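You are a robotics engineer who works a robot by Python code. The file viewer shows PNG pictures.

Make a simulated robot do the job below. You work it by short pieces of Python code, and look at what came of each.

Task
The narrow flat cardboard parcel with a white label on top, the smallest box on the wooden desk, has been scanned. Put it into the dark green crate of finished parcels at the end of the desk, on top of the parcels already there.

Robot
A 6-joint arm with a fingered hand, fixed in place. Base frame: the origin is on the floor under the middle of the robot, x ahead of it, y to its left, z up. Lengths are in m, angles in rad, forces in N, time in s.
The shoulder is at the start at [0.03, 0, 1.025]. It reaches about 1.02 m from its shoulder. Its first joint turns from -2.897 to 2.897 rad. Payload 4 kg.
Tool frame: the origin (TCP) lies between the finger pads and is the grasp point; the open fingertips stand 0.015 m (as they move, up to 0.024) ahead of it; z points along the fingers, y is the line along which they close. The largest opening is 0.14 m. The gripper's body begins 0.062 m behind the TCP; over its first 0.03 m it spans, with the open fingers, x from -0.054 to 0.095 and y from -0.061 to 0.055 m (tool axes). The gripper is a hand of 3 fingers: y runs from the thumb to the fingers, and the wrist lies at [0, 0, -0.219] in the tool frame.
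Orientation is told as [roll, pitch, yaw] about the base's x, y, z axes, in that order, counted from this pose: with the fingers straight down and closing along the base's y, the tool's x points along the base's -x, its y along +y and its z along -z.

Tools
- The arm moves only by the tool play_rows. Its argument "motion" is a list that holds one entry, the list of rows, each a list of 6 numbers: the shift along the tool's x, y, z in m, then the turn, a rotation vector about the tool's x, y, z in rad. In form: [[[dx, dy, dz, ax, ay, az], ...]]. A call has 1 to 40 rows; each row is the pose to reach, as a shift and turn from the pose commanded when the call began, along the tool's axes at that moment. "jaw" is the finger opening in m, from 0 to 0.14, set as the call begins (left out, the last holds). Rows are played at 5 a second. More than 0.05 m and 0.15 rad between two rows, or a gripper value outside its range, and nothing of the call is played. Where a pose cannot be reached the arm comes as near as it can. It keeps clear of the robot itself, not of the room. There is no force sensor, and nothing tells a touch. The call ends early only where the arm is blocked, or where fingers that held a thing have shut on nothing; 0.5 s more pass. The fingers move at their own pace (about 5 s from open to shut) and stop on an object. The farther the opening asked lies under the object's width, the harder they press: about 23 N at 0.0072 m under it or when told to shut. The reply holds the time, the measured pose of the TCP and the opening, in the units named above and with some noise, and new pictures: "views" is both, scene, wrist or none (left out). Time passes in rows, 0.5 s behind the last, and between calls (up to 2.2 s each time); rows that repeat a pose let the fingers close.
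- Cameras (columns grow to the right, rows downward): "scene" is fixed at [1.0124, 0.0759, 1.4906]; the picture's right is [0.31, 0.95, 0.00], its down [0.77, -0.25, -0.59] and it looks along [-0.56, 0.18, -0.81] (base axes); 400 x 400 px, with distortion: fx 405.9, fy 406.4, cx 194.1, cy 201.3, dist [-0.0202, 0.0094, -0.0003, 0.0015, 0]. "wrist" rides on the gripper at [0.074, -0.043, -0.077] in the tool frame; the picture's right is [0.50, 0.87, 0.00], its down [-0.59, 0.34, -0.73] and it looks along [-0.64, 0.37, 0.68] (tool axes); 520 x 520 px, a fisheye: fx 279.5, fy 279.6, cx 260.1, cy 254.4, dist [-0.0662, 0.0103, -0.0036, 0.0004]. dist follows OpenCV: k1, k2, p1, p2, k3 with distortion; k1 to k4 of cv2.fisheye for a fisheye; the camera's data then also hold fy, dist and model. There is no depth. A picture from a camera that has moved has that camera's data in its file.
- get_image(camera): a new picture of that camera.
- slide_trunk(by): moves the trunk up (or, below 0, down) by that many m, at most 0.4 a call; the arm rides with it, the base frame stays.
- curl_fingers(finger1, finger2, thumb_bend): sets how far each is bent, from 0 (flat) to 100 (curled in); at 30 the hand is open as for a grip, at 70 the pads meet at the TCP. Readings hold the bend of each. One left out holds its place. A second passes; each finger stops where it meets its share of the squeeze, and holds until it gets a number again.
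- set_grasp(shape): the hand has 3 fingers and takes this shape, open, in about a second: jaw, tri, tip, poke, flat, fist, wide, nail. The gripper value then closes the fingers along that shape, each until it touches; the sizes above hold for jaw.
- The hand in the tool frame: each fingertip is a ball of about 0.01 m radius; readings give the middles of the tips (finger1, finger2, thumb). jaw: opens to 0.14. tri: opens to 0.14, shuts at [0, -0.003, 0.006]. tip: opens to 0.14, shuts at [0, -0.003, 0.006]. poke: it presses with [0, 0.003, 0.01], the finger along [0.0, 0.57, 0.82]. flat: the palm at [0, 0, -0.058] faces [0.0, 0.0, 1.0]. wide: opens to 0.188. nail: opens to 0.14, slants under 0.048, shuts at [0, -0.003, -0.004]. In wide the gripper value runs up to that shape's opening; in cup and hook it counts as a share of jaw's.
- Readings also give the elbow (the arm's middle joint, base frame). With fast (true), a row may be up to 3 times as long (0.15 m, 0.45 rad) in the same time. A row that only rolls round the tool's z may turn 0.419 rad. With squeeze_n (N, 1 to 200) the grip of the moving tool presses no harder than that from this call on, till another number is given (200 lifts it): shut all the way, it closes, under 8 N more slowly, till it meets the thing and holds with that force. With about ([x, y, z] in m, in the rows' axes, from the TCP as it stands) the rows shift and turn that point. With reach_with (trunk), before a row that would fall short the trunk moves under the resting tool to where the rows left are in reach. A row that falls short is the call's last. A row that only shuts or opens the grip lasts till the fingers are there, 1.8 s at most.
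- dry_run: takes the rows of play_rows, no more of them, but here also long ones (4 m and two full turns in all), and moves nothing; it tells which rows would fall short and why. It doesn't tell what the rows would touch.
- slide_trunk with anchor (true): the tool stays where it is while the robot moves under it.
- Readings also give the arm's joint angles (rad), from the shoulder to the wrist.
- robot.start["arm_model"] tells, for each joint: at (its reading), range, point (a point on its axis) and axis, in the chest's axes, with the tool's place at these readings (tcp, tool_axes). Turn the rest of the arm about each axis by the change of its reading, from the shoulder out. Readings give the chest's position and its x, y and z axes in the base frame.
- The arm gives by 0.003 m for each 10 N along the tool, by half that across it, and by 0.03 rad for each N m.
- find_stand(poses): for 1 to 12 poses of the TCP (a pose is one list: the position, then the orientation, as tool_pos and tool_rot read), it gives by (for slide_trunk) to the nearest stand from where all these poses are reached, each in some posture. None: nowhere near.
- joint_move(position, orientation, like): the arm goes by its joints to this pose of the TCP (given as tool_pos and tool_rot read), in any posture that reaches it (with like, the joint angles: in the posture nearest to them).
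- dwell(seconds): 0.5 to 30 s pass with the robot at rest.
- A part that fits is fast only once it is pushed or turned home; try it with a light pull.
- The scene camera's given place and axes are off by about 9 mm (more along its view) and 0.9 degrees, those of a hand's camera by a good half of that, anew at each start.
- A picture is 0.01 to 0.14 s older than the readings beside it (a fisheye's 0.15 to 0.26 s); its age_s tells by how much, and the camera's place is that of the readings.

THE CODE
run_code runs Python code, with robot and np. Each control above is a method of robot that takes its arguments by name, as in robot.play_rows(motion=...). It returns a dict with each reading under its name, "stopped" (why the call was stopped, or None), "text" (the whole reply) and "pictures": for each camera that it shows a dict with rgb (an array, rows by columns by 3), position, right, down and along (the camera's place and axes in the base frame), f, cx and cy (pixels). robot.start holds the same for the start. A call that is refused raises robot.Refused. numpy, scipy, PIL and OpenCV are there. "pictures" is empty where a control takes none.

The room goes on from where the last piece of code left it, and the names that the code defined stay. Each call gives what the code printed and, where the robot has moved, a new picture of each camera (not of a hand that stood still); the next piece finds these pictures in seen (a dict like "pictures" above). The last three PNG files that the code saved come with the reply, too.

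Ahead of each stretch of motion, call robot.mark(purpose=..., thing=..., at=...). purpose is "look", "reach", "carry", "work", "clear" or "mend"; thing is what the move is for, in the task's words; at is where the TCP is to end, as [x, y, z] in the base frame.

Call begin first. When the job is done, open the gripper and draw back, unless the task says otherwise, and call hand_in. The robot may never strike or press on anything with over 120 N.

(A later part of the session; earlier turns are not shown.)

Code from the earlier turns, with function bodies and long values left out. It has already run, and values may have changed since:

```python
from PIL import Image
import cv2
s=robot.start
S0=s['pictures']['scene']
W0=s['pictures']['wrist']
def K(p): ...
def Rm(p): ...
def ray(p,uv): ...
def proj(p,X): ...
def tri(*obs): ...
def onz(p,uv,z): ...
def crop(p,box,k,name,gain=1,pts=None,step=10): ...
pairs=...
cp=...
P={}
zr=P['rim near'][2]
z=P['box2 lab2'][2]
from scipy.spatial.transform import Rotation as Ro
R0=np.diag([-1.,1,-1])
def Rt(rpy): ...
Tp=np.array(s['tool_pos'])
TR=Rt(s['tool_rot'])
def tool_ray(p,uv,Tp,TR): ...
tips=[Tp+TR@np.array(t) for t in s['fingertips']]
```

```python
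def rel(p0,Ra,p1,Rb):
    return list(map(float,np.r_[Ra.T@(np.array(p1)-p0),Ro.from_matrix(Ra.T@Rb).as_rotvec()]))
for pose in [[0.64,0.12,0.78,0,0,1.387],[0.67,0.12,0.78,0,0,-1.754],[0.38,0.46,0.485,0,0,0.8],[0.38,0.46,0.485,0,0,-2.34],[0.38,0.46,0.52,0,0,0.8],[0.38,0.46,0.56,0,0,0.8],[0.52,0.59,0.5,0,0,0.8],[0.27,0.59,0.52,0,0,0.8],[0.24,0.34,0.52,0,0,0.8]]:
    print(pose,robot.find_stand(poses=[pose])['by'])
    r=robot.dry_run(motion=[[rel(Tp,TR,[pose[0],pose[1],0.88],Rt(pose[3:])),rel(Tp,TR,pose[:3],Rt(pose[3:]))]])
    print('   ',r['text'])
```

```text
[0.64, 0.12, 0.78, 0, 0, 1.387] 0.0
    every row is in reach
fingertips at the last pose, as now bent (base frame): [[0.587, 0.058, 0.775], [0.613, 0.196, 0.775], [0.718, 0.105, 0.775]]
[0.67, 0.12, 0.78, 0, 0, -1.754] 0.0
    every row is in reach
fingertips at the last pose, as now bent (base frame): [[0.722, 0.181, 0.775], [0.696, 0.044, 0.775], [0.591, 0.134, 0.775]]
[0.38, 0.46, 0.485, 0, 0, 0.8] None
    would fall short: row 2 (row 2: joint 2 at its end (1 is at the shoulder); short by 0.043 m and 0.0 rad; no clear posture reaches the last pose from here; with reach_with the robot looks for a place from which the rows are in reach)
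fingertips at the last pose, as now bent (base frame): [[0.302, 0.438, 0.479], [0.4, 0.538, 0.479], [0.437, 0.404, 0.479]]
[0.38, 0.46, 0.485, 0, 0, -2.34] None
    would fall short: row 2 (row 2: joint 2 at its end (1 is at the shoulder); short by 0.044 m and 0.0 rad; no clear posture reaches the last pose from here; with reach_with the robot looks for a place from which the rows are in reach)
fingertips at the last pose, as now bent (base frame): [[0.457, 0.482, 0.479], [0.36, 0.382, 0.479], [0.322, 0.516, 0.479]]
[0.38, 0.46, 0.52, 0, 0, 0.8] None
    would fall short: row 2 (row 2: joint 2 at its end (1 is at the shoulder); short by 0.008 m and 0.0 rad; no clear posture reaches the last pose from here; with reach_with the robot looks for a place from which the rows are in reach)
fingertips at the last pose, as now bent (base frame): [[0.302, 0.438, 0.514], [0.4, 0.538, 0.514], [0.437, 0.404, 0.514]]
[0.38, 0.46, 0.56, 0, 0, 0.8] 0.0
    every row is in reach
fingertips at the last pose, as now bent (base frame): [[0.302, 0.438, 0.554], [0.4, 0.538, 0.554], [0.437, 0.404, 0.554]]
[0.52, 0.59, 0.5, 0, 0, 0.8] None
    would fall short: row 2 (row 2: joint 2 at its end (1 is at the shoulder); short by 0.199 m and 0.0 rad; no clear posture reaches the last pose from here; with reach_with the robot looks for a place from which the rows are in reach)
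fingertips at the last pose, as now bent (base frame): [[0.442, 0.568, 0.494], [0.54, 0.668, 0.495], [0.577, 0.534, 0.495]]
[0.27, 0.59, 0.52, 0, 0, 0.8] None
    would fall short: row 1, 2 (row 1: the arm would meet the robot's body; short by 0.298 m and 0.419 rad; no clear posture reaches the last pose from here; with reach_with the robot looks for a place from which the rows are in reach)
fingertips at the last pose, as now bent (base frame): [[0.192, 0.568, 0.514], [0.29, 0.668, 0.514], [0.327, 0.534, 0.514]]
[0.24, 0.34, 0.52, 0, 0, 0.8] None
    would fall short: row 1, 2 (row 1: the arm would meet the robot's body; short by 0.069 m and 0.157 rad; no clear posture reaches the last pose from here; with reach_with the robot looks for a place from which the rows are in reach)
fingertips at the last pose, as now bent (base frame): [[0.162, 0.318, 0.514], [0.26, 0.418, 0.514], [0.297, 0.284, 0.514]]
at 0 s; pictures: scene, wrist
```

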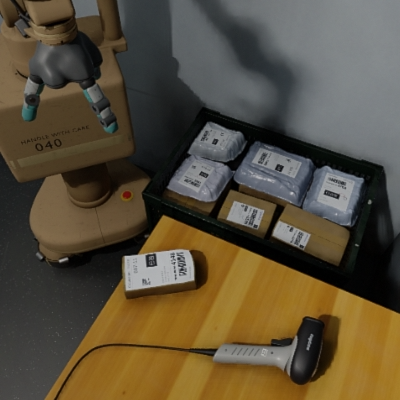

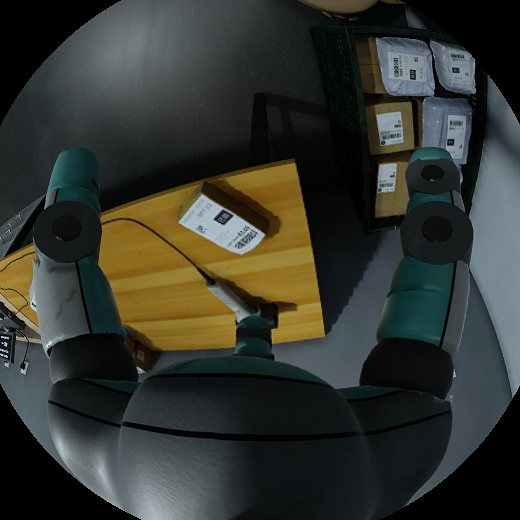

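```python
from scipy.optimize import least_squares
def adj(p,x):
    q=dict(p);R=Rm(p);Rn=R@Ro.from_rotvec(x[3:6]).as_matrix()
    q['position']=p['position']+R@x[:3];q['right'],q['down'],q['along']=Rn.T;return q
cams={'S0':S0,'W0':W0}
OBS={}
for k,(a,b) in {**pairs,**cp}.items():
    if k in('scanner tail','rim far'):continue
    OBS[k]={'S0':a,'W0':b}
FIX=[('S0',tips[0],(95,74),1.5),('S0',tips[1],(110.5,126.3),1.),('S0',tips[2],(28.7,114),1.)]
PL=[['A','D','blk','qr'],['box2 lab1','box2 lab2','box2 lab3','box2 lab4','box2 c1','box2 c2'],['rim near','rim spot']]
def ba(verbose=True):
    names=[k for k in OBS if len(OBS[k])>1]
    X0=np.array([tri(*[(cams[c],uv) for c,uv in OBS[k].items()])[0] for k in names])
    def res(v):
        C={c:adj(p,v[:6] if c[0]=='S' else v[6:12]) for c,p in cams.items()}
        X=dict(zip(names,v[12:].reshape(-1,3)));r=[v[:6]/np.array([.005,.005,.008,.009,.009,.009]),v[6:12]/np.array([.003,.003,.004,.005,.005,.005])]
        for k in names:
            for c,uv in OBS[k].items(): r.append((proj(C[c],X[k])-uv)/0.6)
        for c,Y,uv,sg in FIX: r.append((proj(C[c],Y)-uv)/sg)
        for pl in PL:
            z=np.array([X[k][2] for k in pl]);r.append((z-z.mean())/0.003)
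        return np.concatenate(r)
    o=least_squares(res,np.r_[np.zeros(12),X0.ravel()],loss='soft_l1',f_scale=2,x_scale=0.01)
    v=o.x;sd=np.sqrt(np.diag(np.linalg.inv(o.jac.T@o.jac)))
    X=dict(zip(names,v[12:].reshape(-1,3)))
    if verbose:
        print(v[:12],o.cost)
        for k,e in zip(names,sd[12:].reshape(-1,3)):print(k,X[k],e)
    return v[:6],v[6:12],X
xs,xw,X=ba()
```

```text
[ 0.0018  0.0033  0.0072 -0.0068  0.0017  0.0139  0.0023  0.0005  0.0024
 -0.0033  0.005  -0.0006] 6.613430849716716
A [0.6148 0.0649 0.7899] [0.0029 0.002  0.0043]
B [0.6425 0.1877 0.7873] [0.0032 0.0025 0.0045]
C [0.7051 0.1763 0.7878] [0.0034 0.0025 0.0046]
D [0.686  0.0514 0.7896] [0.0032 0.0021 0.0044]
blk [0.6412 0.1116 0.7899] [0.003  0.0021 0.0044]
qr [0.6811 0.0906 0.7902] [0.0032 0.0021 0.0044]
deskcorner [0.5228 0.1677 0.7495] [0.0031 0.0024 0.0049]
box2 lab1 [0.3376 0.4319 0.4428] [0.0056 0.0063 0.0108]
box2 lab2 [0.4025 0.5068 0.4429] [0.0052 0.0072 0.0108]
box2 lab3 [0.4598 0.4582 0.4418] [0.0048 0.0065 0.0106]
box2 lab4 [0.3943 0.3823 0.4422] [0.005  0.0056 0.0107]
box2 c1 [0.291  0.4375 0.4425] [0.0061 0.0065 0.0109]
box2 c2 [0.3939 0.5521 0.4422] [0.0054 0.0079 0.0108]
box3 lab1 [0.4641 0.5267 0.4613] [0.0049 0.0074 0.0106]
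box3 lab2 [0.5377 0.5892 0.4672] [0.0049 0.0081 0.0105]
box3 lab3 [0.5778 0.5453 0.4654] [0.0047 0.0075 0.0103]
box3 lab4 [0.5028 0.4835 0.4573] [0.0047 0.0068 0.0104]
box3 c [0.654  0.6138 0.4624] [0.0051 0.0085 0.0106]
bag1 blk [0.234  0.367  0.4808] [0.0068 0.0059 0.0114]
bag1 qr [0.1941 0.3461 0.482 ] [0.0075 0.0058 0.0119]
bag1 lab [0.2876 0.3359 0.4585] [0.0061 0.0054 0.0114]
bag2 blk [0.118  0.4476 0.4896] [0.0088 0.0076 0.0123]
bag3 blk [0.2872 0.6066 0.4789] [0.0064 0.0089 0.0111]
bag3 qr [0.2687 0.6485 0.4812] [0.0067 0.0096 0.0112]
bag3 l1 [0.1846 0.585  0.4779] [0.0077 0.0091 0.0117]
bag3 l2 [0.2354 0.5321 0.4785] [0.0069 0.0081 0.0114]
bag3 l3 [0.2891 0.6862 0.4782] [0.0066 0.0101 0.0113]
rim near [0.2561 0.16   0.4991] [0.006  0.0032 0.0102]
rim spot [0.6252 0.6767 0.4996] [0.0051 0.0093 0.01  ]
at 0 s; pictures: none, as the robot has not moved
```

```python
from scipy.spatial.transform import Slerp
cmd={'p':Tp.copy(),'R':Rt([0,0,0])}
def ease(n):
    t=np.arange(1,n+1)/n
    return 0.35*t+0.65*(3*t**2-2*t**3)
def line(p1,R1,n):
    sl=Slerp([0,1],Ro.from_matrix([cmd['R'],R1]))
    return [(cmd['p']+(np.array(p1)-cmd['p'])*u,sl(min(u,1)).as_matrix()) for u in ease(n)]
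def rows(path): return [rel(cmd['p'],cmd['R'],p,R) for p,R in path]
def play(path,**kw):
    r=robot.play_rows(motion=[rows(path)],**kw)
    cmd['p'],cmd['R']=np.array(path[-1][0]),path[-1][1]
    print(r['text']);return r
path=line([0.647,0.123,0.905],Rt([0,0,1.387]),13)
print(robot.dry_run(motion=[rows(path)])['text'])
robot.mark(purpose='reach',thing='narrow flat cardboard parcel',at=[0.647,0.123,0.79])
r1=play(path,jaw=0.14)
```

```text
every row is in reach
fingertips at the last pose, as now bent (base frame): [[0.594, 0.061, 0.899], [0.62, 0.199, 0.899], [0.725, 0.108, 0.899]]
clock: 3.1
tool_pos: [0.6457, 0.1231, 0.9031]
tool_rot: [-0.001, 0.002, 1.389]
width: 0.1398
shape: jaw
bend: [30.0, 30.0, 30.0]
fingertips: [[0.0701, 0.0395, 0.0067], [-0.0706, 0.0395, 0.006], [-0.0001, -0.0795, 0.0059]]
joint angles: [-0.199, 0.724, 0.0, 2.115, -0.002, 1.571, -2.761]
elbow: [0.2664, 0.0491, 1.294]
joints allow a turn about the tool's z of: [5.76, -0.175]
trunk travel left (down, up): [-0.024, 0.566]
chest position: [0.0002, 0.0012, 1.0255]
chest axes: [[1.0, 0.0, -0.0001], [0.0, 1.0, -0.0001], [0.0001, 0.0001, 1.0]]
at 3 s; pictures: scene, wrist
```

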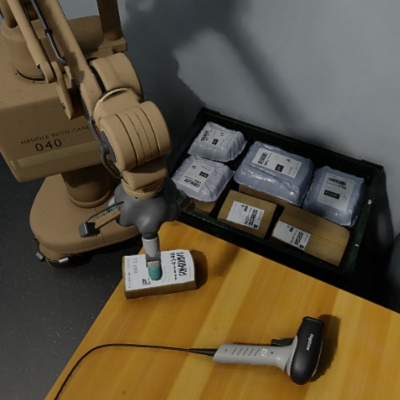

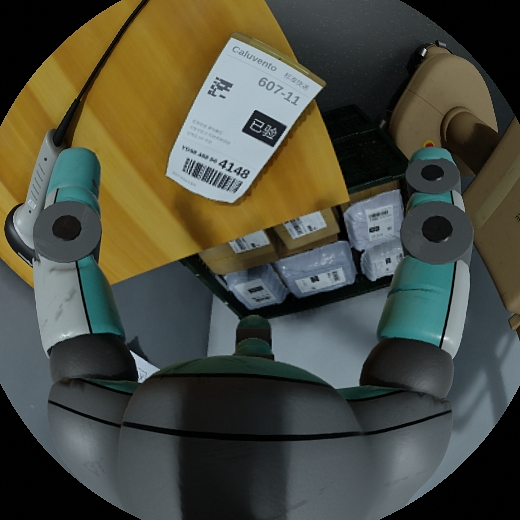

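```python
W1=seen['wrist'];S1=seen['scene']
print({a:b for a,b in W1.items() if a!='rgb'})
crop(W1,(155,20,360,215),6,'a.png',1.3)
crop(W1,(190,170,420,320),6,'b.png',1.6)
crop(S1,(110,190,220,310),9,'c.png',1.4)
```

```text
{'position': array([0.6736, 0.0457, 0.9808]), 'right': array([-0.9419, -0.3358,  0.0004]), 'down': array([-0.2278,  0.6402,  0.7337]), 'along': array([-0.2466,  0.691 , -0.6795]), 'f': 279.5, 'cx': 260.1, 'cy': 254.4, 'fy': 279.6, 'dist': array([-0.0662,  0.0103, -0.0036,  0.0004]), 'model': 'fisheye', 'age_s': 0.165}
at 3 s; pictures: a.png, b.png, c.png
```

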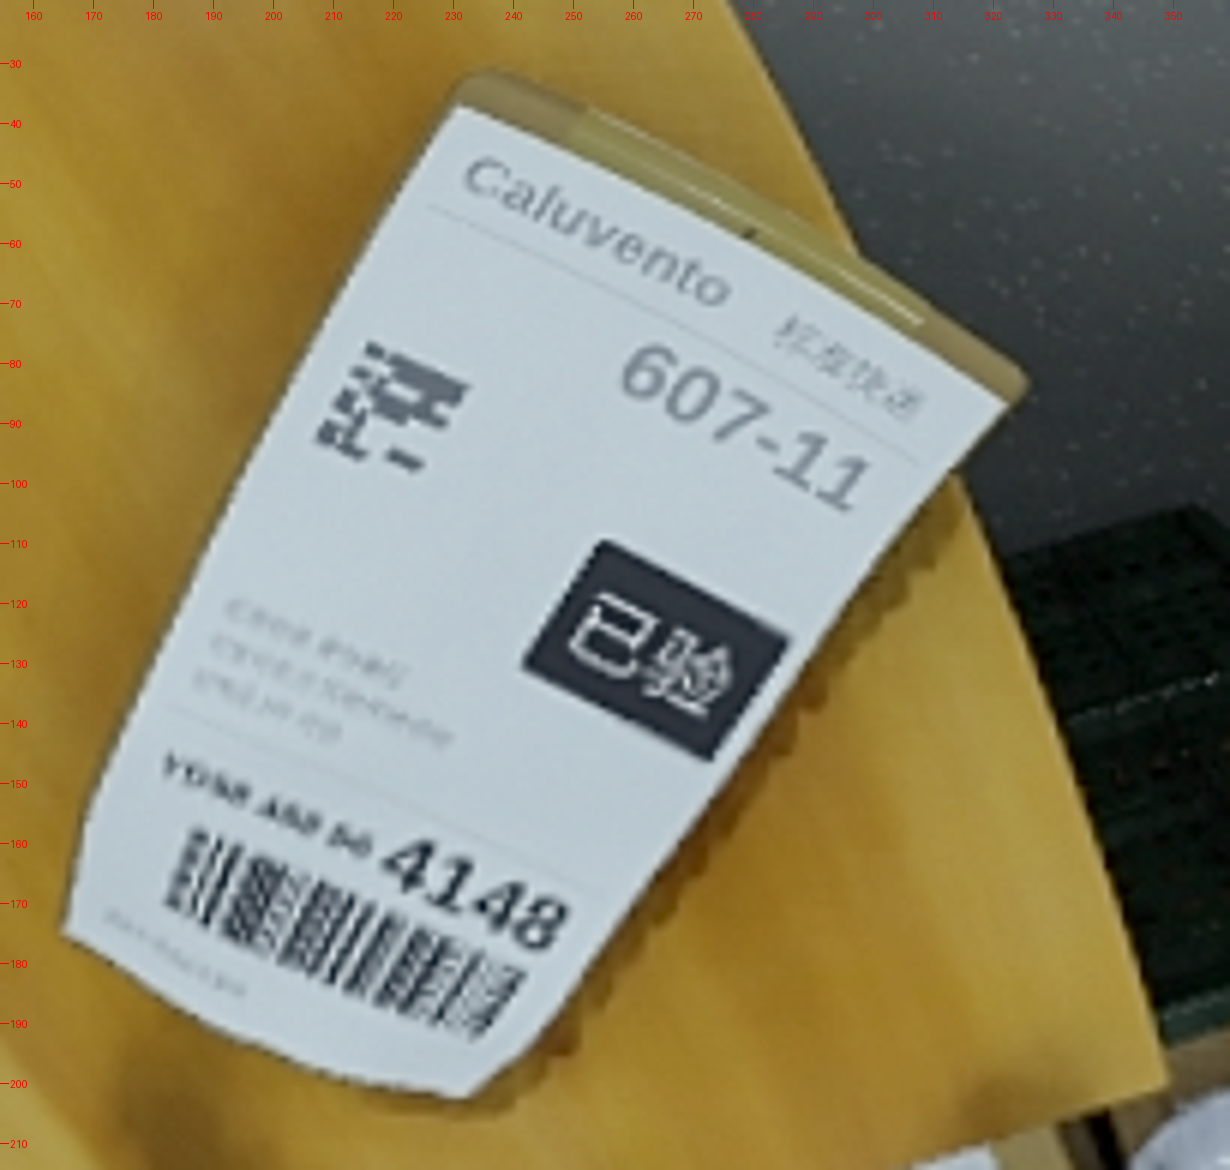

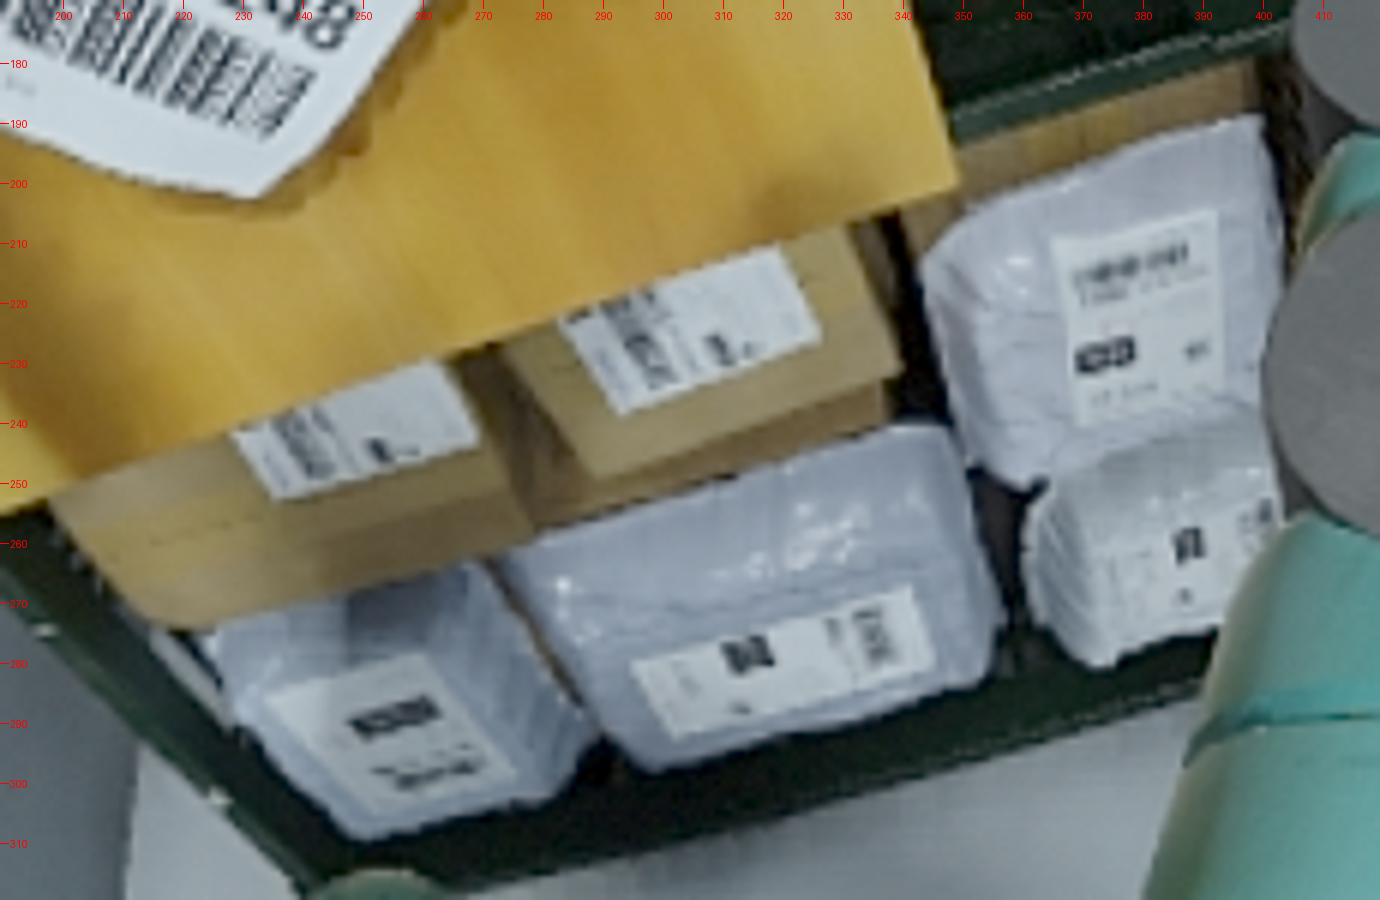

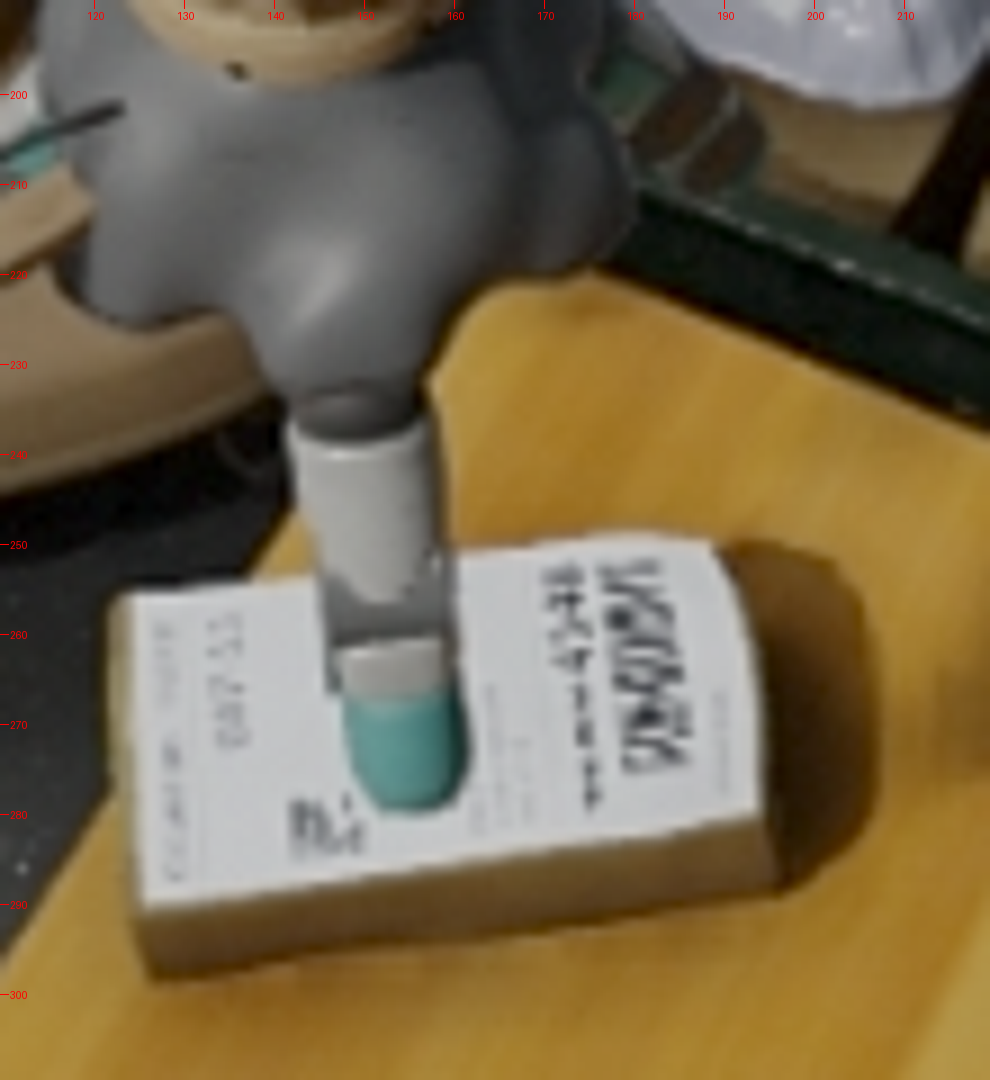

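```python
cams['W1']=W1
for k,uv in {'A':(322.3,87),'B':(232.5,202.5),'C':(164.7,175),'D':(231,36.7),'blk':(263.7,128),'deskcorner':(349.3,200.3),
'box2 lab1':(326.3,225.7),'box2 lab2':(293,238.5),'box2 c1':(339.7,231.5),'box2 c2':(289,249.3),'box3 lab1':(269.5,243.3),'box3 lab2':(235.3,252.7),
'bag1 blk':(373.7,228.7),'bag1 qr':(389,227.7),'bag1 lab':(364.7,209),'bag2 blk':(387.7,260.3),'bag3 blk':(314,278.5),'bag3 qr':(313,287.5),'bag3 l1':(345.3,280.3),'bag3 l2':(341,267),'bag3 l3':(301.5,292.7),'rim spot':(197,274.5)}.items(): OBS[k]['W1']=uv
OBS['k1']={'S0':(145,254.5),'W0':(222.5,209),'W1':(286.3,125.7)}
OBS['k2']={'S0':(155.3,253.2),'W0':(233.3,215),'W1':(273,146.7)}
OBS['k3']={'S0':(156.6,265.2),'W0':(223.5,225),'W1':(241.3,130.7)}
OBS['k4']={'S0':(146,266.7),'W0':(213,219),'W1':(254.8,109)}
OBS['bag4 blk']={'S0':(331,194),'W1':(255,289)}
OBS['rim spot2']={'S0':(369.3,201.3),'W1':(226,302.3)}
PL[0]+=['k1','k2','k3','k4'];PL[2]+=['rim spot2']
T1=np.array(r1['tool_pos']);R1=Rt(r1['tool_rot'])
FIX.append(('S0',T1+R1@np.array(r1['fingertips'][2]),(155,273.3),1.))
xs,xw,X=ba()
Sc=adj(S0,xs);W0c=adj(W0,xw);W1c=adj(W1,xw)
zt=X['blk'][2]
for uv in [(234,30),(326,83),(300,112),(275,148),(250,183),(232.5,202.5),(200,195),(164.7,175),(169,154),(190,108),(212,66)]:
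    Y=onz(W1c,uv,zt);print(uv,Y,R1.T@(Y-T1))
for c,uv in [(Sc,(126,298.7)),(Sc,(196,288.5)),(W0c,(203.7,181)),(W0c,(268.5,220.5))]:
    Y=onz(c,uv,X['deskcorner'][2]);print('bottom',uv,Y,R1.T@(Y-T1))
```

```text
[ 0.0011 -0.0005  0.002  -0.0125  0.0057  0.0117  0.0033 -0.0015  0.0006
 -0.0065  0.0072 -0.0046] 17.670420005634398
A [0.6161 0.0666 0.7865] [0.0008 0.0009 0.0026]
B [0.6427 0.19   0.7839] [0.0007 0.001  0.0028]
C [0.7063 0.1787 0.7847] [0.0009 0.0011 0.0029]
D [0.6869 0.053  0.7871] [0.001  0.0011 0.0028]
blk [0.6421 0.1134 0.7869] [0.0008 0.0008 0.0027]
qr [0.6824 0.0922 0.7875] [0.0012 0.0011 0.0028]
deskcorner [0.5222 0.17   0.7458] [0.0009 0.0007 0.0028]
box2 lab1 [0.3348 0.4398 0.4296] [0.0025 0.0024 0.0061]
box2 lab2 [0.4002 0.5159 0.43  ] [0.0023 0.0028 0.006 ]
box2 lab3 [0.4587 0.4666 0.4292] [0.0021 0.0025 0.0061]
box2 lab4 [0.3924 0.3892 0.4293] [0.0022 0.0022 0.0061]
box2 c1 [0.2873 0.4454 0.429 ] [0.0028 0.0026 0.0061]
box2 c2 [0.3914 0.5619 0.4286] [0.0024 0.0031 0.0061]
box3 lab1 [0.4629 0.5356 0.4508] [0.0021 0.0032 0.0062]
box3 lab2 [0.5382 0.5997 0.4553] [0.002  0.0035 0.0062]
box3 lab3 [0.5784 0.5546 0.4551] [0.002  0.0032 0.0065]
box3 lab4 [0.5024 0.4918 0.4463] [0.002  0.0028 0.0065]
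box3 c [0.6556 0.6243 0.4523] [0.0022 0.0036 0.0067]
bag1 blk [0.2286 0.3739 0.466 ] [0.0035 0.0026 0.0064]
bag1 qr [0.1875 0.3527 0.4663] [0.0039 0.0026 0.0066]
bag1 lab [0.284  0.3386 0.4503] [0.003  0.0029 0.0069]
bag2 blk [0.1094 0.4564 0.4736] [0.0048 0.0036 0.0069]
bag3 blk [0.2825 0.6181 0.4652] [0.0033 0.0041 0.0065]
bag3 qr [0.2631 0.6611 0.4664] [0.0036 0.0044 0.0066]
bag3 l1 [0.1775 0.5962 0.4629] [0.0042 0.0043 0.0068]
bag3 l2 [0.2298 0.5422 0.4643] [0.0036 0.0038 0.0066]
bag3 l3 [0.2847 0.699  0.4651] [0.0035 0.0047 0.0067]
rim near [0.2529 0.1622 0.4878] [0.0029 0.0017 0.006 ]
rim spot [0.6264 0.6886 0.4897] [0.0022 0.0037 0.0057]
k1 [0.6276 0.1057 0.7874] [0.0008 0.0008 0.0027]
k2 [0.6302 0.1257 0.7872] [0.0007 0.0008 0.0027]
k3 [0.6566 0.121  0.787 ] [0.0008 0.0008 0.0027]
k4 [0.6533 0.1011 0.7872] [0.0008 0.0008 0.0027]
bag4 blk [0.4386 0.7205 0.4728] [0.0036 0.0055 0.0073]
rim spot2 [0.5093 0.8065 0.488 ] [0.0031 0.0049 0.0061]
(234, 30) [0.6867 0.0476 0.7869] [ 0.0666 -0.0538  0.1164]
(326, 83) [0.6153 0.0627 0.7869] [0.0647 0.0191 0.1163]
(300, 112) [0.6227 0.0916 0.7869] [0.0349 0.017  0.1162]
(275, 148) [0.6282 0.1263 0.7869] [-0.0002  0.0179  0.1162]
(250, 183) [0.6353 0.1634 0.7869] [-0.038   0.0176  0.1161]
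(232.5, 202.5) [0.643  0.1875 0.7869] [-0.0631  0.0144  0.116 ]
(200, 195) [0.6719 0.1885 0.7869] [-0.0693 -0.0139  0.1161]
(164.7, 175) [0.7058 0.177  0.7869] [-0.0641 -0.0492  0.1161]
(169, 154) [0.7055 0.1561 0.7869] [-0.0435 -0.0527  0.1161]
(190, 108) [0.6979 0.1136 0.7869] [-0.0003 -0.0529  0.1162]
(212, 66) [0.6919 0.078  0.7869] [ 0.0358 -0.0535  0.1163]
bottom (126, 298.7) [0.6851 0.0484 0.7458] [ 0.066  -0.0521  0.1575]
bottom (196, 288.5) [0.7088 0.1828 0.7458] [-0.0704 -0.0511  0.1572]
bottom (203.7, 181) [0.6225 0.0649 0.7458] [0.0612 0.0125 0.1574]
bottom (268.5, 220.5) [0.6426 0.1974 0.7458] [-0.0728  0.0166  0.1571]
at 3 s; pictures: none, as the robot has not moved
```

```python
for t,uv in zip(tips,[(427.5,173),(253.3,330.5),(77.5,173.5)]):
    print(proj(W0c,t),uv); FIX.append(('W0',t,uv,2.0))
xs,xw,X=ba(False)
print(xs,xw)
for k in ['blk','deskcorner','box2 c1','box2 c2','box2 lab4','box3 lab1','bag1 blk','bag3 blk','rim near']:print(k,X[k])
Sc=adj(S0,xs);W0c=adj(W0,xw);W1c=adj(W1,xw)
zt=X['blk'][2]
for uv in [(234,30),(326,83),(275,148),(200,195),(190,108)]:
    Y=onz(W1c,uv,zt);print(uv,Y,R1.T@(Y-T1))
zb=X['box2 c1'][2]
for c,uv in [(Sc,(230,188.5)),(Sc,(276,204)),(Sc,(264,236)),(Sc,(216.5,218)),(W0c,(370,155))]:
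    Y=onz(c,uv,zb);print('box2',Y,np.hypot(Y[0]-.03,Y[1]),np.arctan2(Y[1],Y[0]-.03))
for uv in [(216,200),(233,173),(222,186)]:
    Y=onz(Sc,uv,0.44);print('bag1 edge',Y,np.hypot(Y[0]-.03,Y[1]),np.arctan2(Y[1],Y[0]-.03))
for az in (0.9,0.95,1.0):
  for d,z in [(0.54,0.519),(0.56,0.523)]:
    p=[0.03+d*np.cos(az),d*np.sin(az)]
    print(az,d,z,robot.dry_run(motion=[rows([(np.r_[p,0.85],Rt([0,0,.84])),(np.r_[p,0.7],Rt([0,0,.84])),(np.r_[p,z],Rt([0,0,.84]))])])['text'].split('\n')[0])
```

```text
[425.1264 175.9819] (427.5, 173)
[249.9406 331.8828] (253.3, 330.5)
[ 78.4857 179.956 ] (77.5, 173.5)
[ 0.0025 -0.0012  0.0042 -0.0122  0.0041  0.0084] [ 0.0025 -0.0002  0.0012 -0.0069  0.0104 -0.007 ]
blk [0.6422 0.1143 0.7889]
deskcorner [0.5228 0.1703 0.7477]
box2 c1 [0.2876 0.4436 0.4323]
box2 c2 [0.3908 0.5601 0.4319]
box2 lab4 [0.3925 0.3881 0.4327]
box3 lab1 [0.4621 0.5342 0.4541]
bag1 blk [0.2294 0.3722 0.4691]
bag3 blk [0.2821 0.6157 0.4683]
rim near [0.2544 0.1615 0.4907]
(234, 30) [0.6868 0.0493 0.7889] [ 0.065  -0.0536  0.1144]
(326, 83) [0.6159 0.0639 0.7889] [0.0634 0.0187 0.1143]
(275, 148) [0.6284 0.1271 0.7889] [-0.0011  0.0178  0.1142]
(200, 195) [0.6716 0.189  0.7889] [-0.0698 -0.0134  0.1141]
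(190, 108) [0.6976 0.1148 0.7889] [-0.0014 -0.0525  0.1143]
box2 [0.2864 0.4451 0.4323] 0.5136525933570275 1.048233456583627
box2 [0.3907 0.5607 0.4323] 0.6667299650208666 0.9991966843768173
box2 [0.4861 0.476  0.4323] 0.6592386717567374 0.806817235231487
box2 [0.3798 0.3633 0.4323] 0.5042793457004987 0.8042957390038875
box2 [0.5007 0.4622 0.4323] 0.6597181760427754 0.7762630688627294
bag1 edge [0.32   0.3835 0.44  ] 0.4808223685638291 0.9232449614163454
bag1 edge [0.2345 0.4757 0.44  ] 0.5178381430291809 1.1647841066552962
bag1 edge [0.2738 0.4215 0.44  ] 0.48695341125751973 1.0464275310325521
0.9 0.54 0.519 every row is in reach
0.9 0.56 0.523 every row is in reach
0.95 0.54 0.519 every row is in reach
0.95 0.56 0.523 every row is in reach
1.0 0.54 0.519 every row is in reach
1.0 0.56 0.523 every row is in reach
at 3 s; pictures: scene, wrist
```

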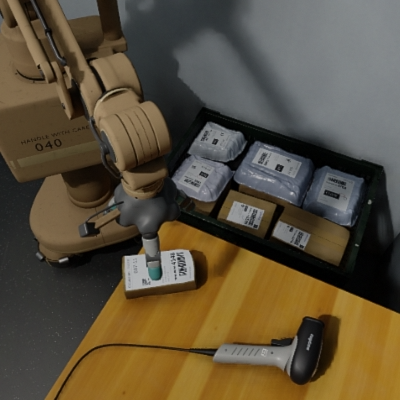

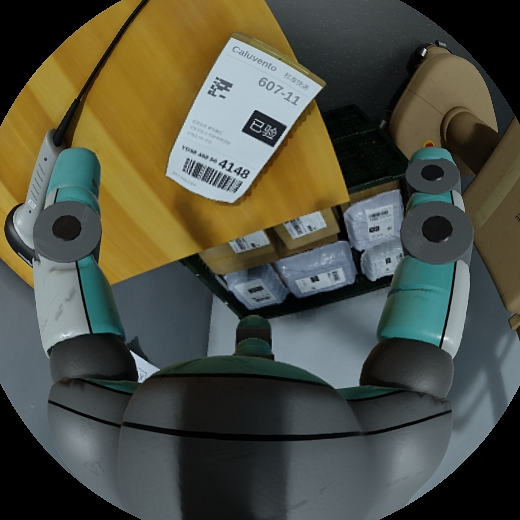

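```python
robot.mark(purpose='reach',thing='narrow flat cardboard parcel',at=[0.647,0.124,0.791])
r2=play(line([0.647,0.124,0.791],Rt([0,0,1.387]),7))
```

```text
clock: 5.1
tool_pos: [0.6459, 0.1242, 0.79]
tool_rot: [-0.001, 0.002, 1.387]
width: 0.1398
shape: jaw
bend: [30.0, 30.0, 30.0]
fingertips: [[0.0701, 0.0395, 0.0067], [-0.0706, 0.0395, 0.006], [-0.0001, -0.0795, 0.0059]]
joint angles: [-0.199, 0.918, 0.0, 2.351, -0.002, 1.571, -2.759]
elbow: [0.3136, 0.0576, 1.2475]
joints allow a turn about the tool's z of: [5.76, -0.175]
trunk travel left (down, up): [-0.024, 0.566]
chest position: [0.0003, 0.0012, 1.0255]
chest axes: [[1.0, 0.0, -0.0003], [0.0, 1.0, -0.0001], [0.0003, 0.0001, 1.0]]
at 5 s; pictures: scene, wrist
```

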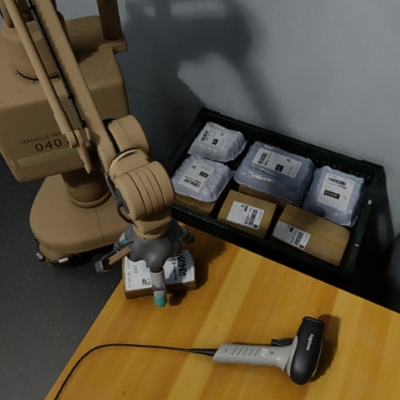

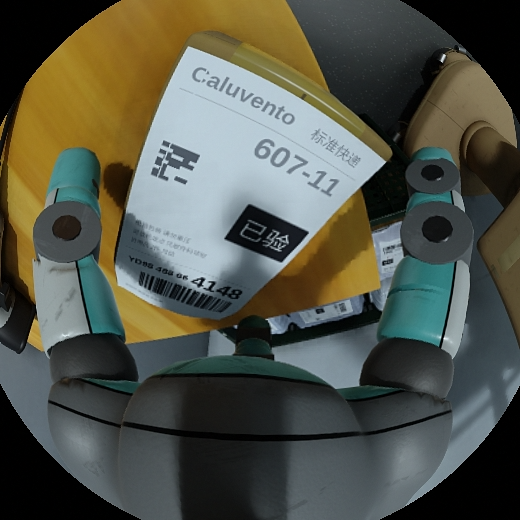

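```python
W2=seen['wrist'];cams['W2']=W2
g=cv2.cvtColor(W2['rgb'],cv2.COLOR_RGB2GRAY)
ini={'A':(386,161),'D':(187,45),'k1':(309,232),'k2':(283,263),'k3':(224,238),'k4':(249,204),'deskcorner':(380,288)}
for k,uv in ini.items():
    q=cv2.cornerSubPix(g,np.array([[uv]],np.float32),(4,4),(-1,-1),(3,30,0.01))[0,0];OBS[k]['W2']=tuple(map(float,q));print(k,q,proj(adj(W2,xw),X[k]))
xs,xw,X=ba(False);print(xs,xw)
for k in ['blk','deskcorner','box2 c1','box2 c2','box2 lab4','box3 lab1','bag1 blk','bag3 blk','rim near']:print(k,X[k])
T2=np.array(r2['tool_pos']);R2=Rt(r2['tool_rot'])
for k in 'ABCD':print(k,R2.T@(X[k]-T2))
crop(W2,(90,20,460,370),3,'a.png',1.3,pts=[OBS[k]['W2'] for k in ini],step=20)
```

```text
A [385.8549 161.5845] [384.3898 167.9464]
D [187.8602  45.5797] [189.0344  53.8638]
k1 [308.6911 232.1423] [307.8381 236.901 ]
k2 [281.848  262.3078] [281.834  265.9796]
k3 [223.6854 238.4093] [225.763 244.343]
k4 [248.641  203.4895] [249.1778 210.2181]
deskcorner [379.8568 288.2448] [378.8629 288.0782]
[ 0.0035 -0.0031  0.0012 -0.0158  0.0034  0.0101] [ 0.003   0.0005  0.0019  0.0004  0.01   -0.0092]
blk [0.6419 0.1145 0.7862]
deskcorner [0.522  0.1697 0.7464]
box2 c1 [0.2828 0.447  0.42  ]
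box2 c2 [0.3875 0.5648 0.4197]
box2 lab4 [0.3891 0.3907 0.4208]
box3 lab1 [0.4598 0.5384 0.4426]
bag1 blk [0.2236 0.3749 0.4574]
bag3 blk [0.2772 0.6214 0.4559]
rim near [0.2493 0.1614 0.48  ]
A [0.0623 0.0191 0.0042]
B [-0.065   0.0158  0.0068]
C [-0.066  -0.0488  0.0061]
D [ 0.0624 -0.0546  0.0039]
at 5 s; pictures: a.png
```

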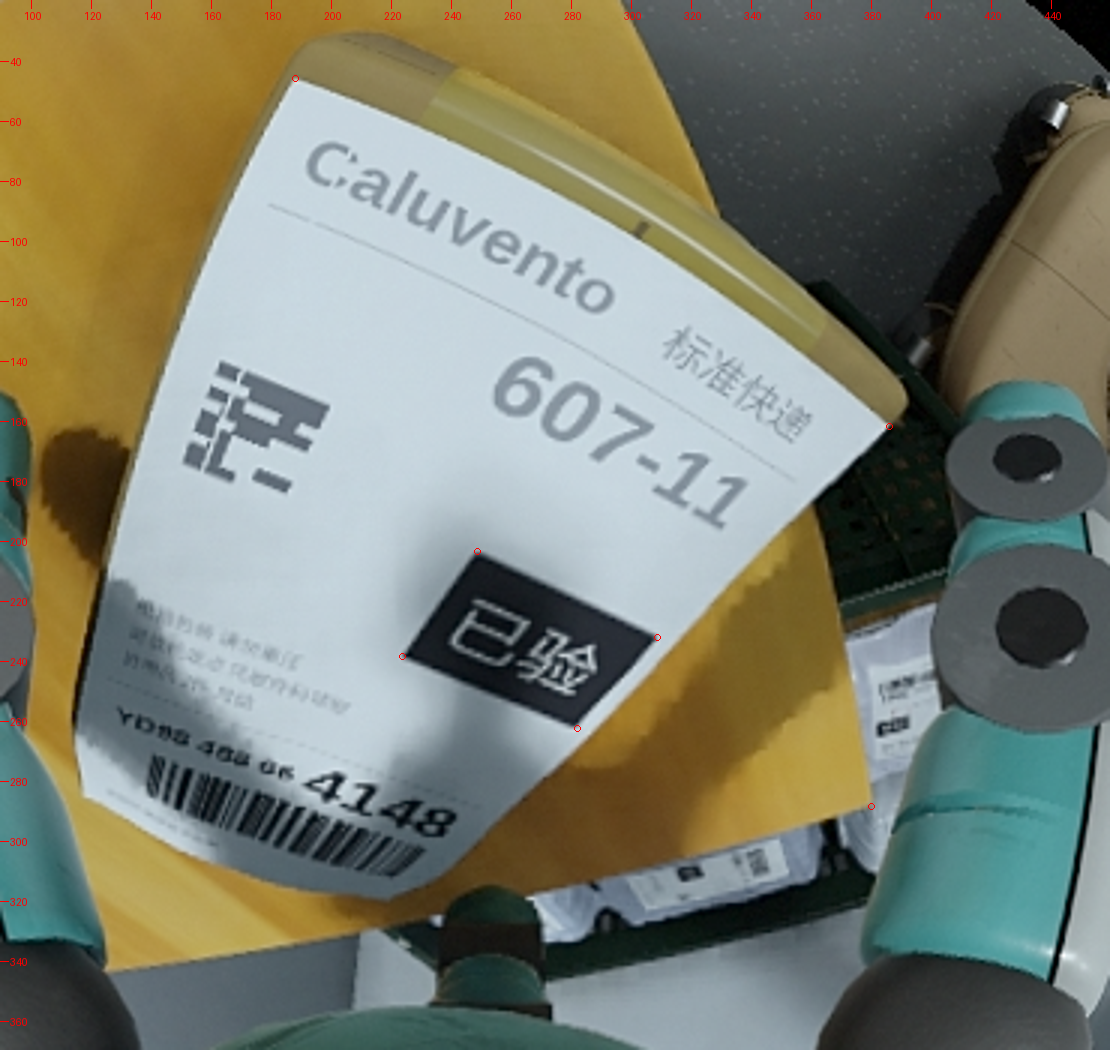

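```python
def ba2(show):
    names=[k for k in OBS if len(OBS[k])>1];ws=[c for c in cams if c[0]=='W'];n0=12+6*len(ws)
    X0=np.array([tri(*[(cams[c],uv) for c,uv in OBS[k].items()])[0] for k in names])
    def getC(v):
        return {c:adj(p,v[:6] if c[0]=='S' else v[6:12]+v[12+6*ws.index(c):18+6*ws.index(c)]) for c,p in cams.items()}
    def res(v):
        C=getC(v)
        X=dict(zip(names,v[n0:].reshape(-1,3)));r=[v[:6]/np.array([.005,.005,.008,.009,.009,.009]),v[6:12]/np.array([.003,.003,.004,.005,.005,.005]),v[12:n0]/np.tile([.0005]*3+[.0015]*3,len(ws))]
        for k in names:
            for c,uv in OBS[k].items(): r.append((proj(C[c],X[k])-uv)/0.5)
        for c,Y,uv,sg in FIX: r.append((proj(C[c] if c[0]=='S' else adj(cams[c],v[6:12]),Y)-uv)/sg)
        for pl in PL:
            z=np.array([X[k][2] for k in pl]);r.append((z-z.mean())/0.002)
        return np.concatenate(r)
    o=least_squares(res,np.r_[np.zeros(n0),X0.ravel()],loss='soft_l1',f_scale=1.5,x_scale=0.01)
    v=o.x;sd=np.sqrt(np.diag(np.linalg.inv(o.jac.T@o.jac)))
    X=dict(zip(names,v[n0:].reshape(-1,3)));E=dict(zip(names,sd[n0:].reshape(-1,3)));C=getC(v)
    print(v[:n0].reshape(-1,6),o.cost)
    for k in names:
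        for c,uv in OBS[k].items():
            e=proj(C[c],X[k])-uv
            if np.abs(e).max()>1:print('  resid',k,c,e)
    for c,Y,uv,sg in FIX: print('  fix',c,proj(C[c],Y)-uv)
    for k in show:print(k,X[k],E[k])
    return v[:6],v[6:12],X,C
OBS.pop('bag1 lab',None)
show=['blk','A','B','C','D','deskcorner','box2 c1','box2 c2','box2 lab4','box3 lab1','box3 lab2','bag1 blk','bag3 blk','rim near']
xs,xw,X,C=ba2(show)
for az,d,z in [(1.1,.56,.53),(1.15,.58,.535),(1.2,0.6,0.54),(1.25,0.6,0.54)]:
    p=[0.03+d*np.cos(az),d*np.sin(az)]
    print(az,d,z,robot.dry_run(motion=[rows([(np.array([.647,.124,.86]),cmd['R']),(np.r_[.38,.45,0.8],Rt([0,0,.84])),(np.r_[.37,.45,0.6],Rt([0,0,.84])),(np.r_[p,0.58],Rt([0,0,.84])),(np.r_[p,z],Rt([0,0,.84]))])])['text'].split('\n')[0])
```

```text
[[ 0.0027 -0.0011  0.0024 -0.0132  0.0039  0.0108]
 [ 0.0026  0.0002  0.0019 -0.0045  0.0085 -0.0061]
 [ 0.0001 -0.0001  0.0002 -0.     -0.0002 -0.0001]
 [-0.0001 -0.0005 -0.0019 -0.0002  0.0006  0.0002]
 [ 0.0002  0.0005  0.0006  0.      0.0003 -0.0005]] 24.46838808989586
  fix S0 [-1.371 -0.063]
  fix S0 [-0.8104  0.2171]
  fix S0 [0.7285 0.4556]
  fix S0 [ 0.0366 -0.6668]
  fix W0 [ 0.1804 -0.8199]
  fix W0 [-2.8747  0.3002]
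  fix W0 [0.4777 1.7897]
blk [0.6425 0.1137 0.7879] [0.0007 0.0008 0.0014]
A [0.6167 0.0668 0.7875] [0.0008 0.0007 0.0012]
B [0.6431 0.1901 0.7849] [0.0008 0.001  0.0015]
C [0.7066 0.179  0.7856] [0.0009 0.0011 0.0015]
D [0.6877 0.0533 0.788 ] [0.0008 0.0008 0.0014]
deskcorner [0.5233 0.1696 0.7483] [0.0009 0.0008 0.0014]
box2 c1 [0.2878 0.4439 0.4299] [0.0026 0.0026 0.0046]
box2 c2 [0.3916 0.5604 0.4295] [0.0024 0.003  0.0045]
box2 lab4 [0.3929 0.3882 0.4301] [0.0021 0.0023 0.0045]
box3 lab1 [0.4628 0.5345 0.4514] [0.0022 0.0031 0.0047]
box3 lab2 [0.5379 0.5988 0.4557] [0.0022 0.0033 0.0046]
bag1 blk [0.2294 0.3724 0.4672] [0.003  0.0026 0.0051]
bag3 blk [0.2827 0.6164 0.4658] [0.0031 0.0039 0.0052]
rim near [0.254  0.1614 0.4888] [0.0024 0.0019 0.0044]
1.1 0.56 0.53 every row is in reach
1.15 0.58 0.535 every row is in reach
1.2 0.6 0.54 every row is in reach
1.25 0.6 0.54 every row is in reach
at 5 s; pictures: scene, wrist
```

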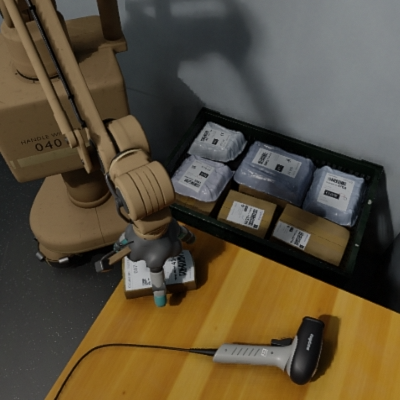

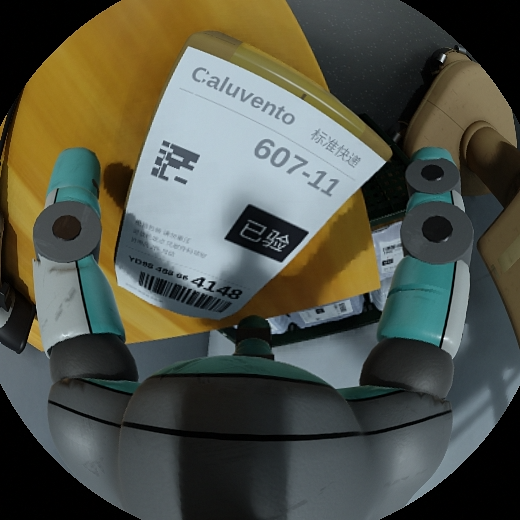

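```python
robot.mark(purpose='reach',thing='narrow flat cardboard parcel',at=[0.647,0.124,0.791])
r3=play([(cmd['p'],cmd['R'])],jaw=0.0,squeeze_n=15)
```

```text
clock: 8.9
tool_pos: [0.6457, 0.1243, 0.7911]
tool_rot: [-0.001, 0.002, 1.387]
width: 0.0921
shape: jaw
bend: [48.0, 48.0, 40.0]
fingertips: [[0.0429, 0.0245, 0.0051], [-0.0424, 0.025, 0.0053], [-0.0002, -0.0645, 0.0048]]
joint angles: [-0.199, 0.916, 0.0, 2.349, -0.002, 1.571, -2.759]
elbow: [0.3136, 0.0576, 1.2475]
joints allow a turn about the tool's z of: [5.76, -0.175]
trunk travel left (down, up): [-0.024, 0.566]
chest position: [0.0004, 0.0012, 1.0254]
chest axes: [[1.0, 0.0, -0.0004], [0.0, 1.0, -0.0001], [0.0004, 0.0001, 1.0]]
at 9 s; pictures: scene, wrist
```

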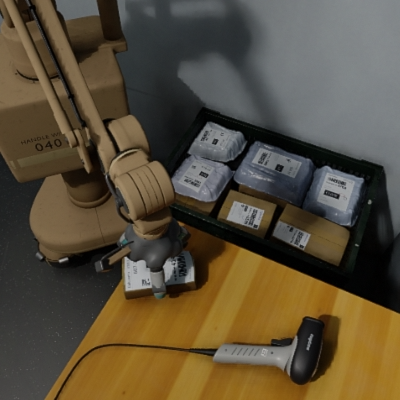

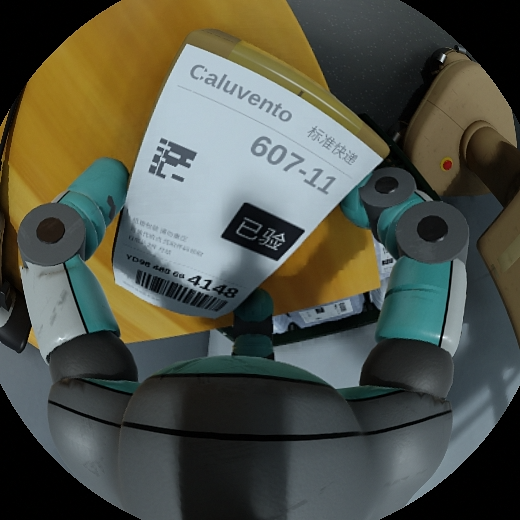

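```python
robot.mark(purpose='mend',thing='narrow flat cardboard parcel',at=[0.647,0.124,0.785])
play([(cmd['p'],cmd['R']),(np.array([0.647,0.124,0.785]),cmd['R'])],jaw=0.118)
r3=play([(cmd['p'],cmd['R'])],jaw=0.0,squeeze_n=15)
```

```text
clock: 11.2
tool_pos: [0.6456, 0.124, 0.7854]
tool_rot: [-0.003, 0.002, 1.387]
width: 0.1171
shape: jaw
bend: [36.0, 36.0, 36.0]
fingertips: [[0.0605, 0.0344, 0.0054], [-0.0597, 0.0347, 0.0047], [-0.0006, -0.07, 0.0047]]
joint angles: [-0.199, 0.927, 0.0, 2.36, -0.002, 1.571, -2.759]
elbow: [0.3134, 0.0594, 1.2438]
joints allow a turn about the tool's z of: [5.76, -0.175]
trunk travel left (down, up): [-0.024, 0.566]
chest position: [0.0002, 0.0012, 1.0254]
chest axes: [[1.0, 0.0, -0.0002], [0.0, 1.0, -0.0001], [0.0002, 0.0001, 1.0]]
clock: 13.7
tool_pos: [0.6457, 0.1238, 0.7853]
tool_rot: [-0.001, 0.002, 1.387]
width: 0.0905
shape: jaw
bend: [51.0, 51.0, 39.0]
fingertips: [[0.0388, 0.0218, 0.0052], [-0.0378, 0.0219, 0.0053], [-0.0007, -0.0668, 0.0045]]
joint angles: [-0.199, 0.929, 0.0, 2.36, -0.002, 1.571, -2.759]
elbow: [0.3188, 0.0563, 1.2456]
joints allow a turn about the tool's z of: [5.76, -0.175]
trunk travel left (down, up): [-0.024, 0.566]
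chest position: [0.0004, 0.0012, 1.0254]
chest axes: [[1.0, 0.0, -0.0004], [0.0, 1.0, -0.0001], [0.0004, 0.0001, 1.0]]
at 14 s; pictures: scene, wrist
```

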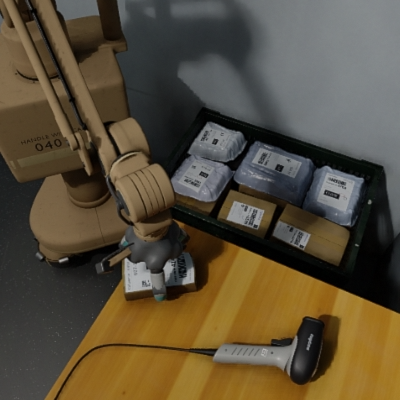

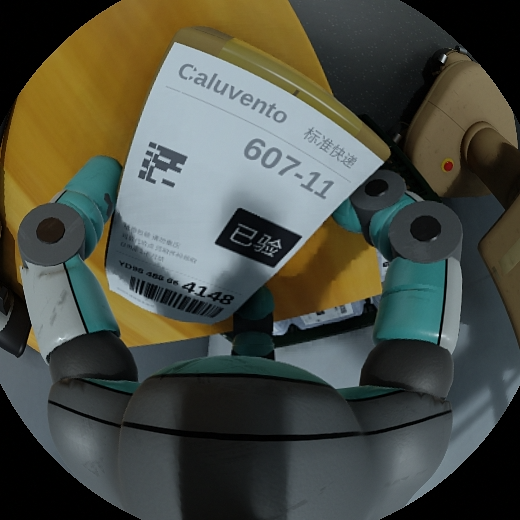

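```python
W3=seen['wrist']
robot.mark(purpose='carry',thing='narrow flat cardboard parcel',at=[0.355,0.46,0.497])
r4=play(line([0.643,0.130,0.845],cmd['R'],5))
```

```text
clock: 15.2
tool_pos: [0.643, 0.13, 0.8459]
tool_rot: [-0.001, 0.002, 1.387]
width: 0.0898
shape: jaw
bend: [51.0, 51.0, 39.0]
fingertips: [[0.0389, 0.0217, 0.0043], [-0.0378, 0.0219, 0.0053], [-0.0002, -0.0675, 0.0053]]
joint angles: [-0.209, 0.812, 0.0, 2.246, -0.002, 1.573, -2.747]
elbow: [0.2873, 0.0534, 1.2747]
joints allow a turn about the tool's z of: [5.76, -0.175]
trunk travel left (down, up): [-0.024, 0.566]
chest position: [0.0003, 0.0012, 1.0254]
chest axes: [[1.0, 0.0, -0.0003], [0.0, 1.0, -0.0001], [0.0003, 0.0001, 1.0]]
at 15 s; pictures: scene, wrist
```

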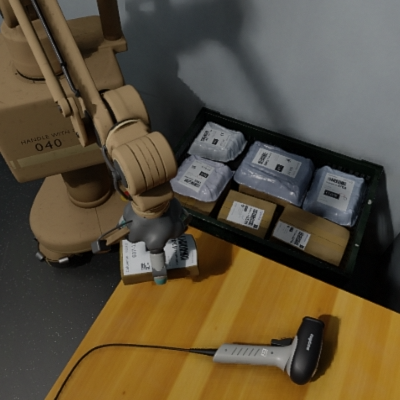

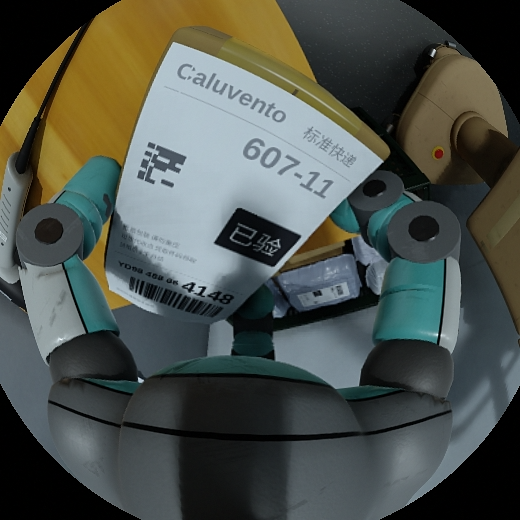

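```python
W4=seen['wrist']
def projN(p,Xs):
    c=(Xs-p['position'])@Rm(p)
    if p['model']=='fisheye':
        r=np.hypot(c[...,0],c[...,1]); t=np.arctan2(r,c[...,2]);k=p['dist']
        td=t*(1+k[0]*t**2+k[1]*t**4+k[2]*t**6+k[3]*t**8)
        return p['cx']+p['f']*td*c[...,0]/r,p['cy']+p['fy']*td*c[...,1]/r
    x=c[...,0]/c[...,2];y=c[...,1]/c[...,2];k=p['dist'];r2=x*x+y*y;f=1+k[0]*r2+k[1]*r2*r2
    return p['cx']+p['f']*(x*f+2*k[2]*x*y+k[3]*(r2+2*x*x)),p['cy']+p['fy']*(y*f+k[2]*(r2+2*y*y)+2*k[3]*x*y)
a0=np.radians(45.5);U=np.array([np.cos(a0),np.sin(a0),0]);V=np.array([-np.sin(a0),np.cos(a0),0]);O=np.array([.03,0,0])
us=np.arange(.24,.96,.001);vs=np.arange(.44,-.10,-.001)
def ortho(p,z):
    G=O+us[None,:,None]*U+vs[:,None,None]*V+np.array([0,0,z])
    mx,my=projN(p,G);im=cv2.remap(p['rgb'],mx.astype(np.float32),my.astype(np.float32),cv2.INTER_CUBIC)
    im=((im/255.)**(1/1.5)*255).astype(np.uint8)
    d=np.hypot(us[None,:],vs[:,None])
    for dd in (.5,.55,.6,.65): im[np.abs(d-dd)<.0004]=(255,0,0)
    for u in np.arange(.3,.96,.1): cv2.putText(im,f'|{u:.1f}',(int((u-.24)*1000),12),0,.4,(255,255,0))
    for v in np.arange(0,.44,.1): cv2.putText(im,f'_{v:.1f}',(0,int((.44-v)*1000)),0,.4,(255,255,0))
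    return im
Image.fromarray(np.vstack([np.hstack([ortho(C[c],z) for z in (.466,.43)]) for c in ('S0','W0','W1')])).save('a.png')
```

```text
at 15 s; pictures: a.png
```

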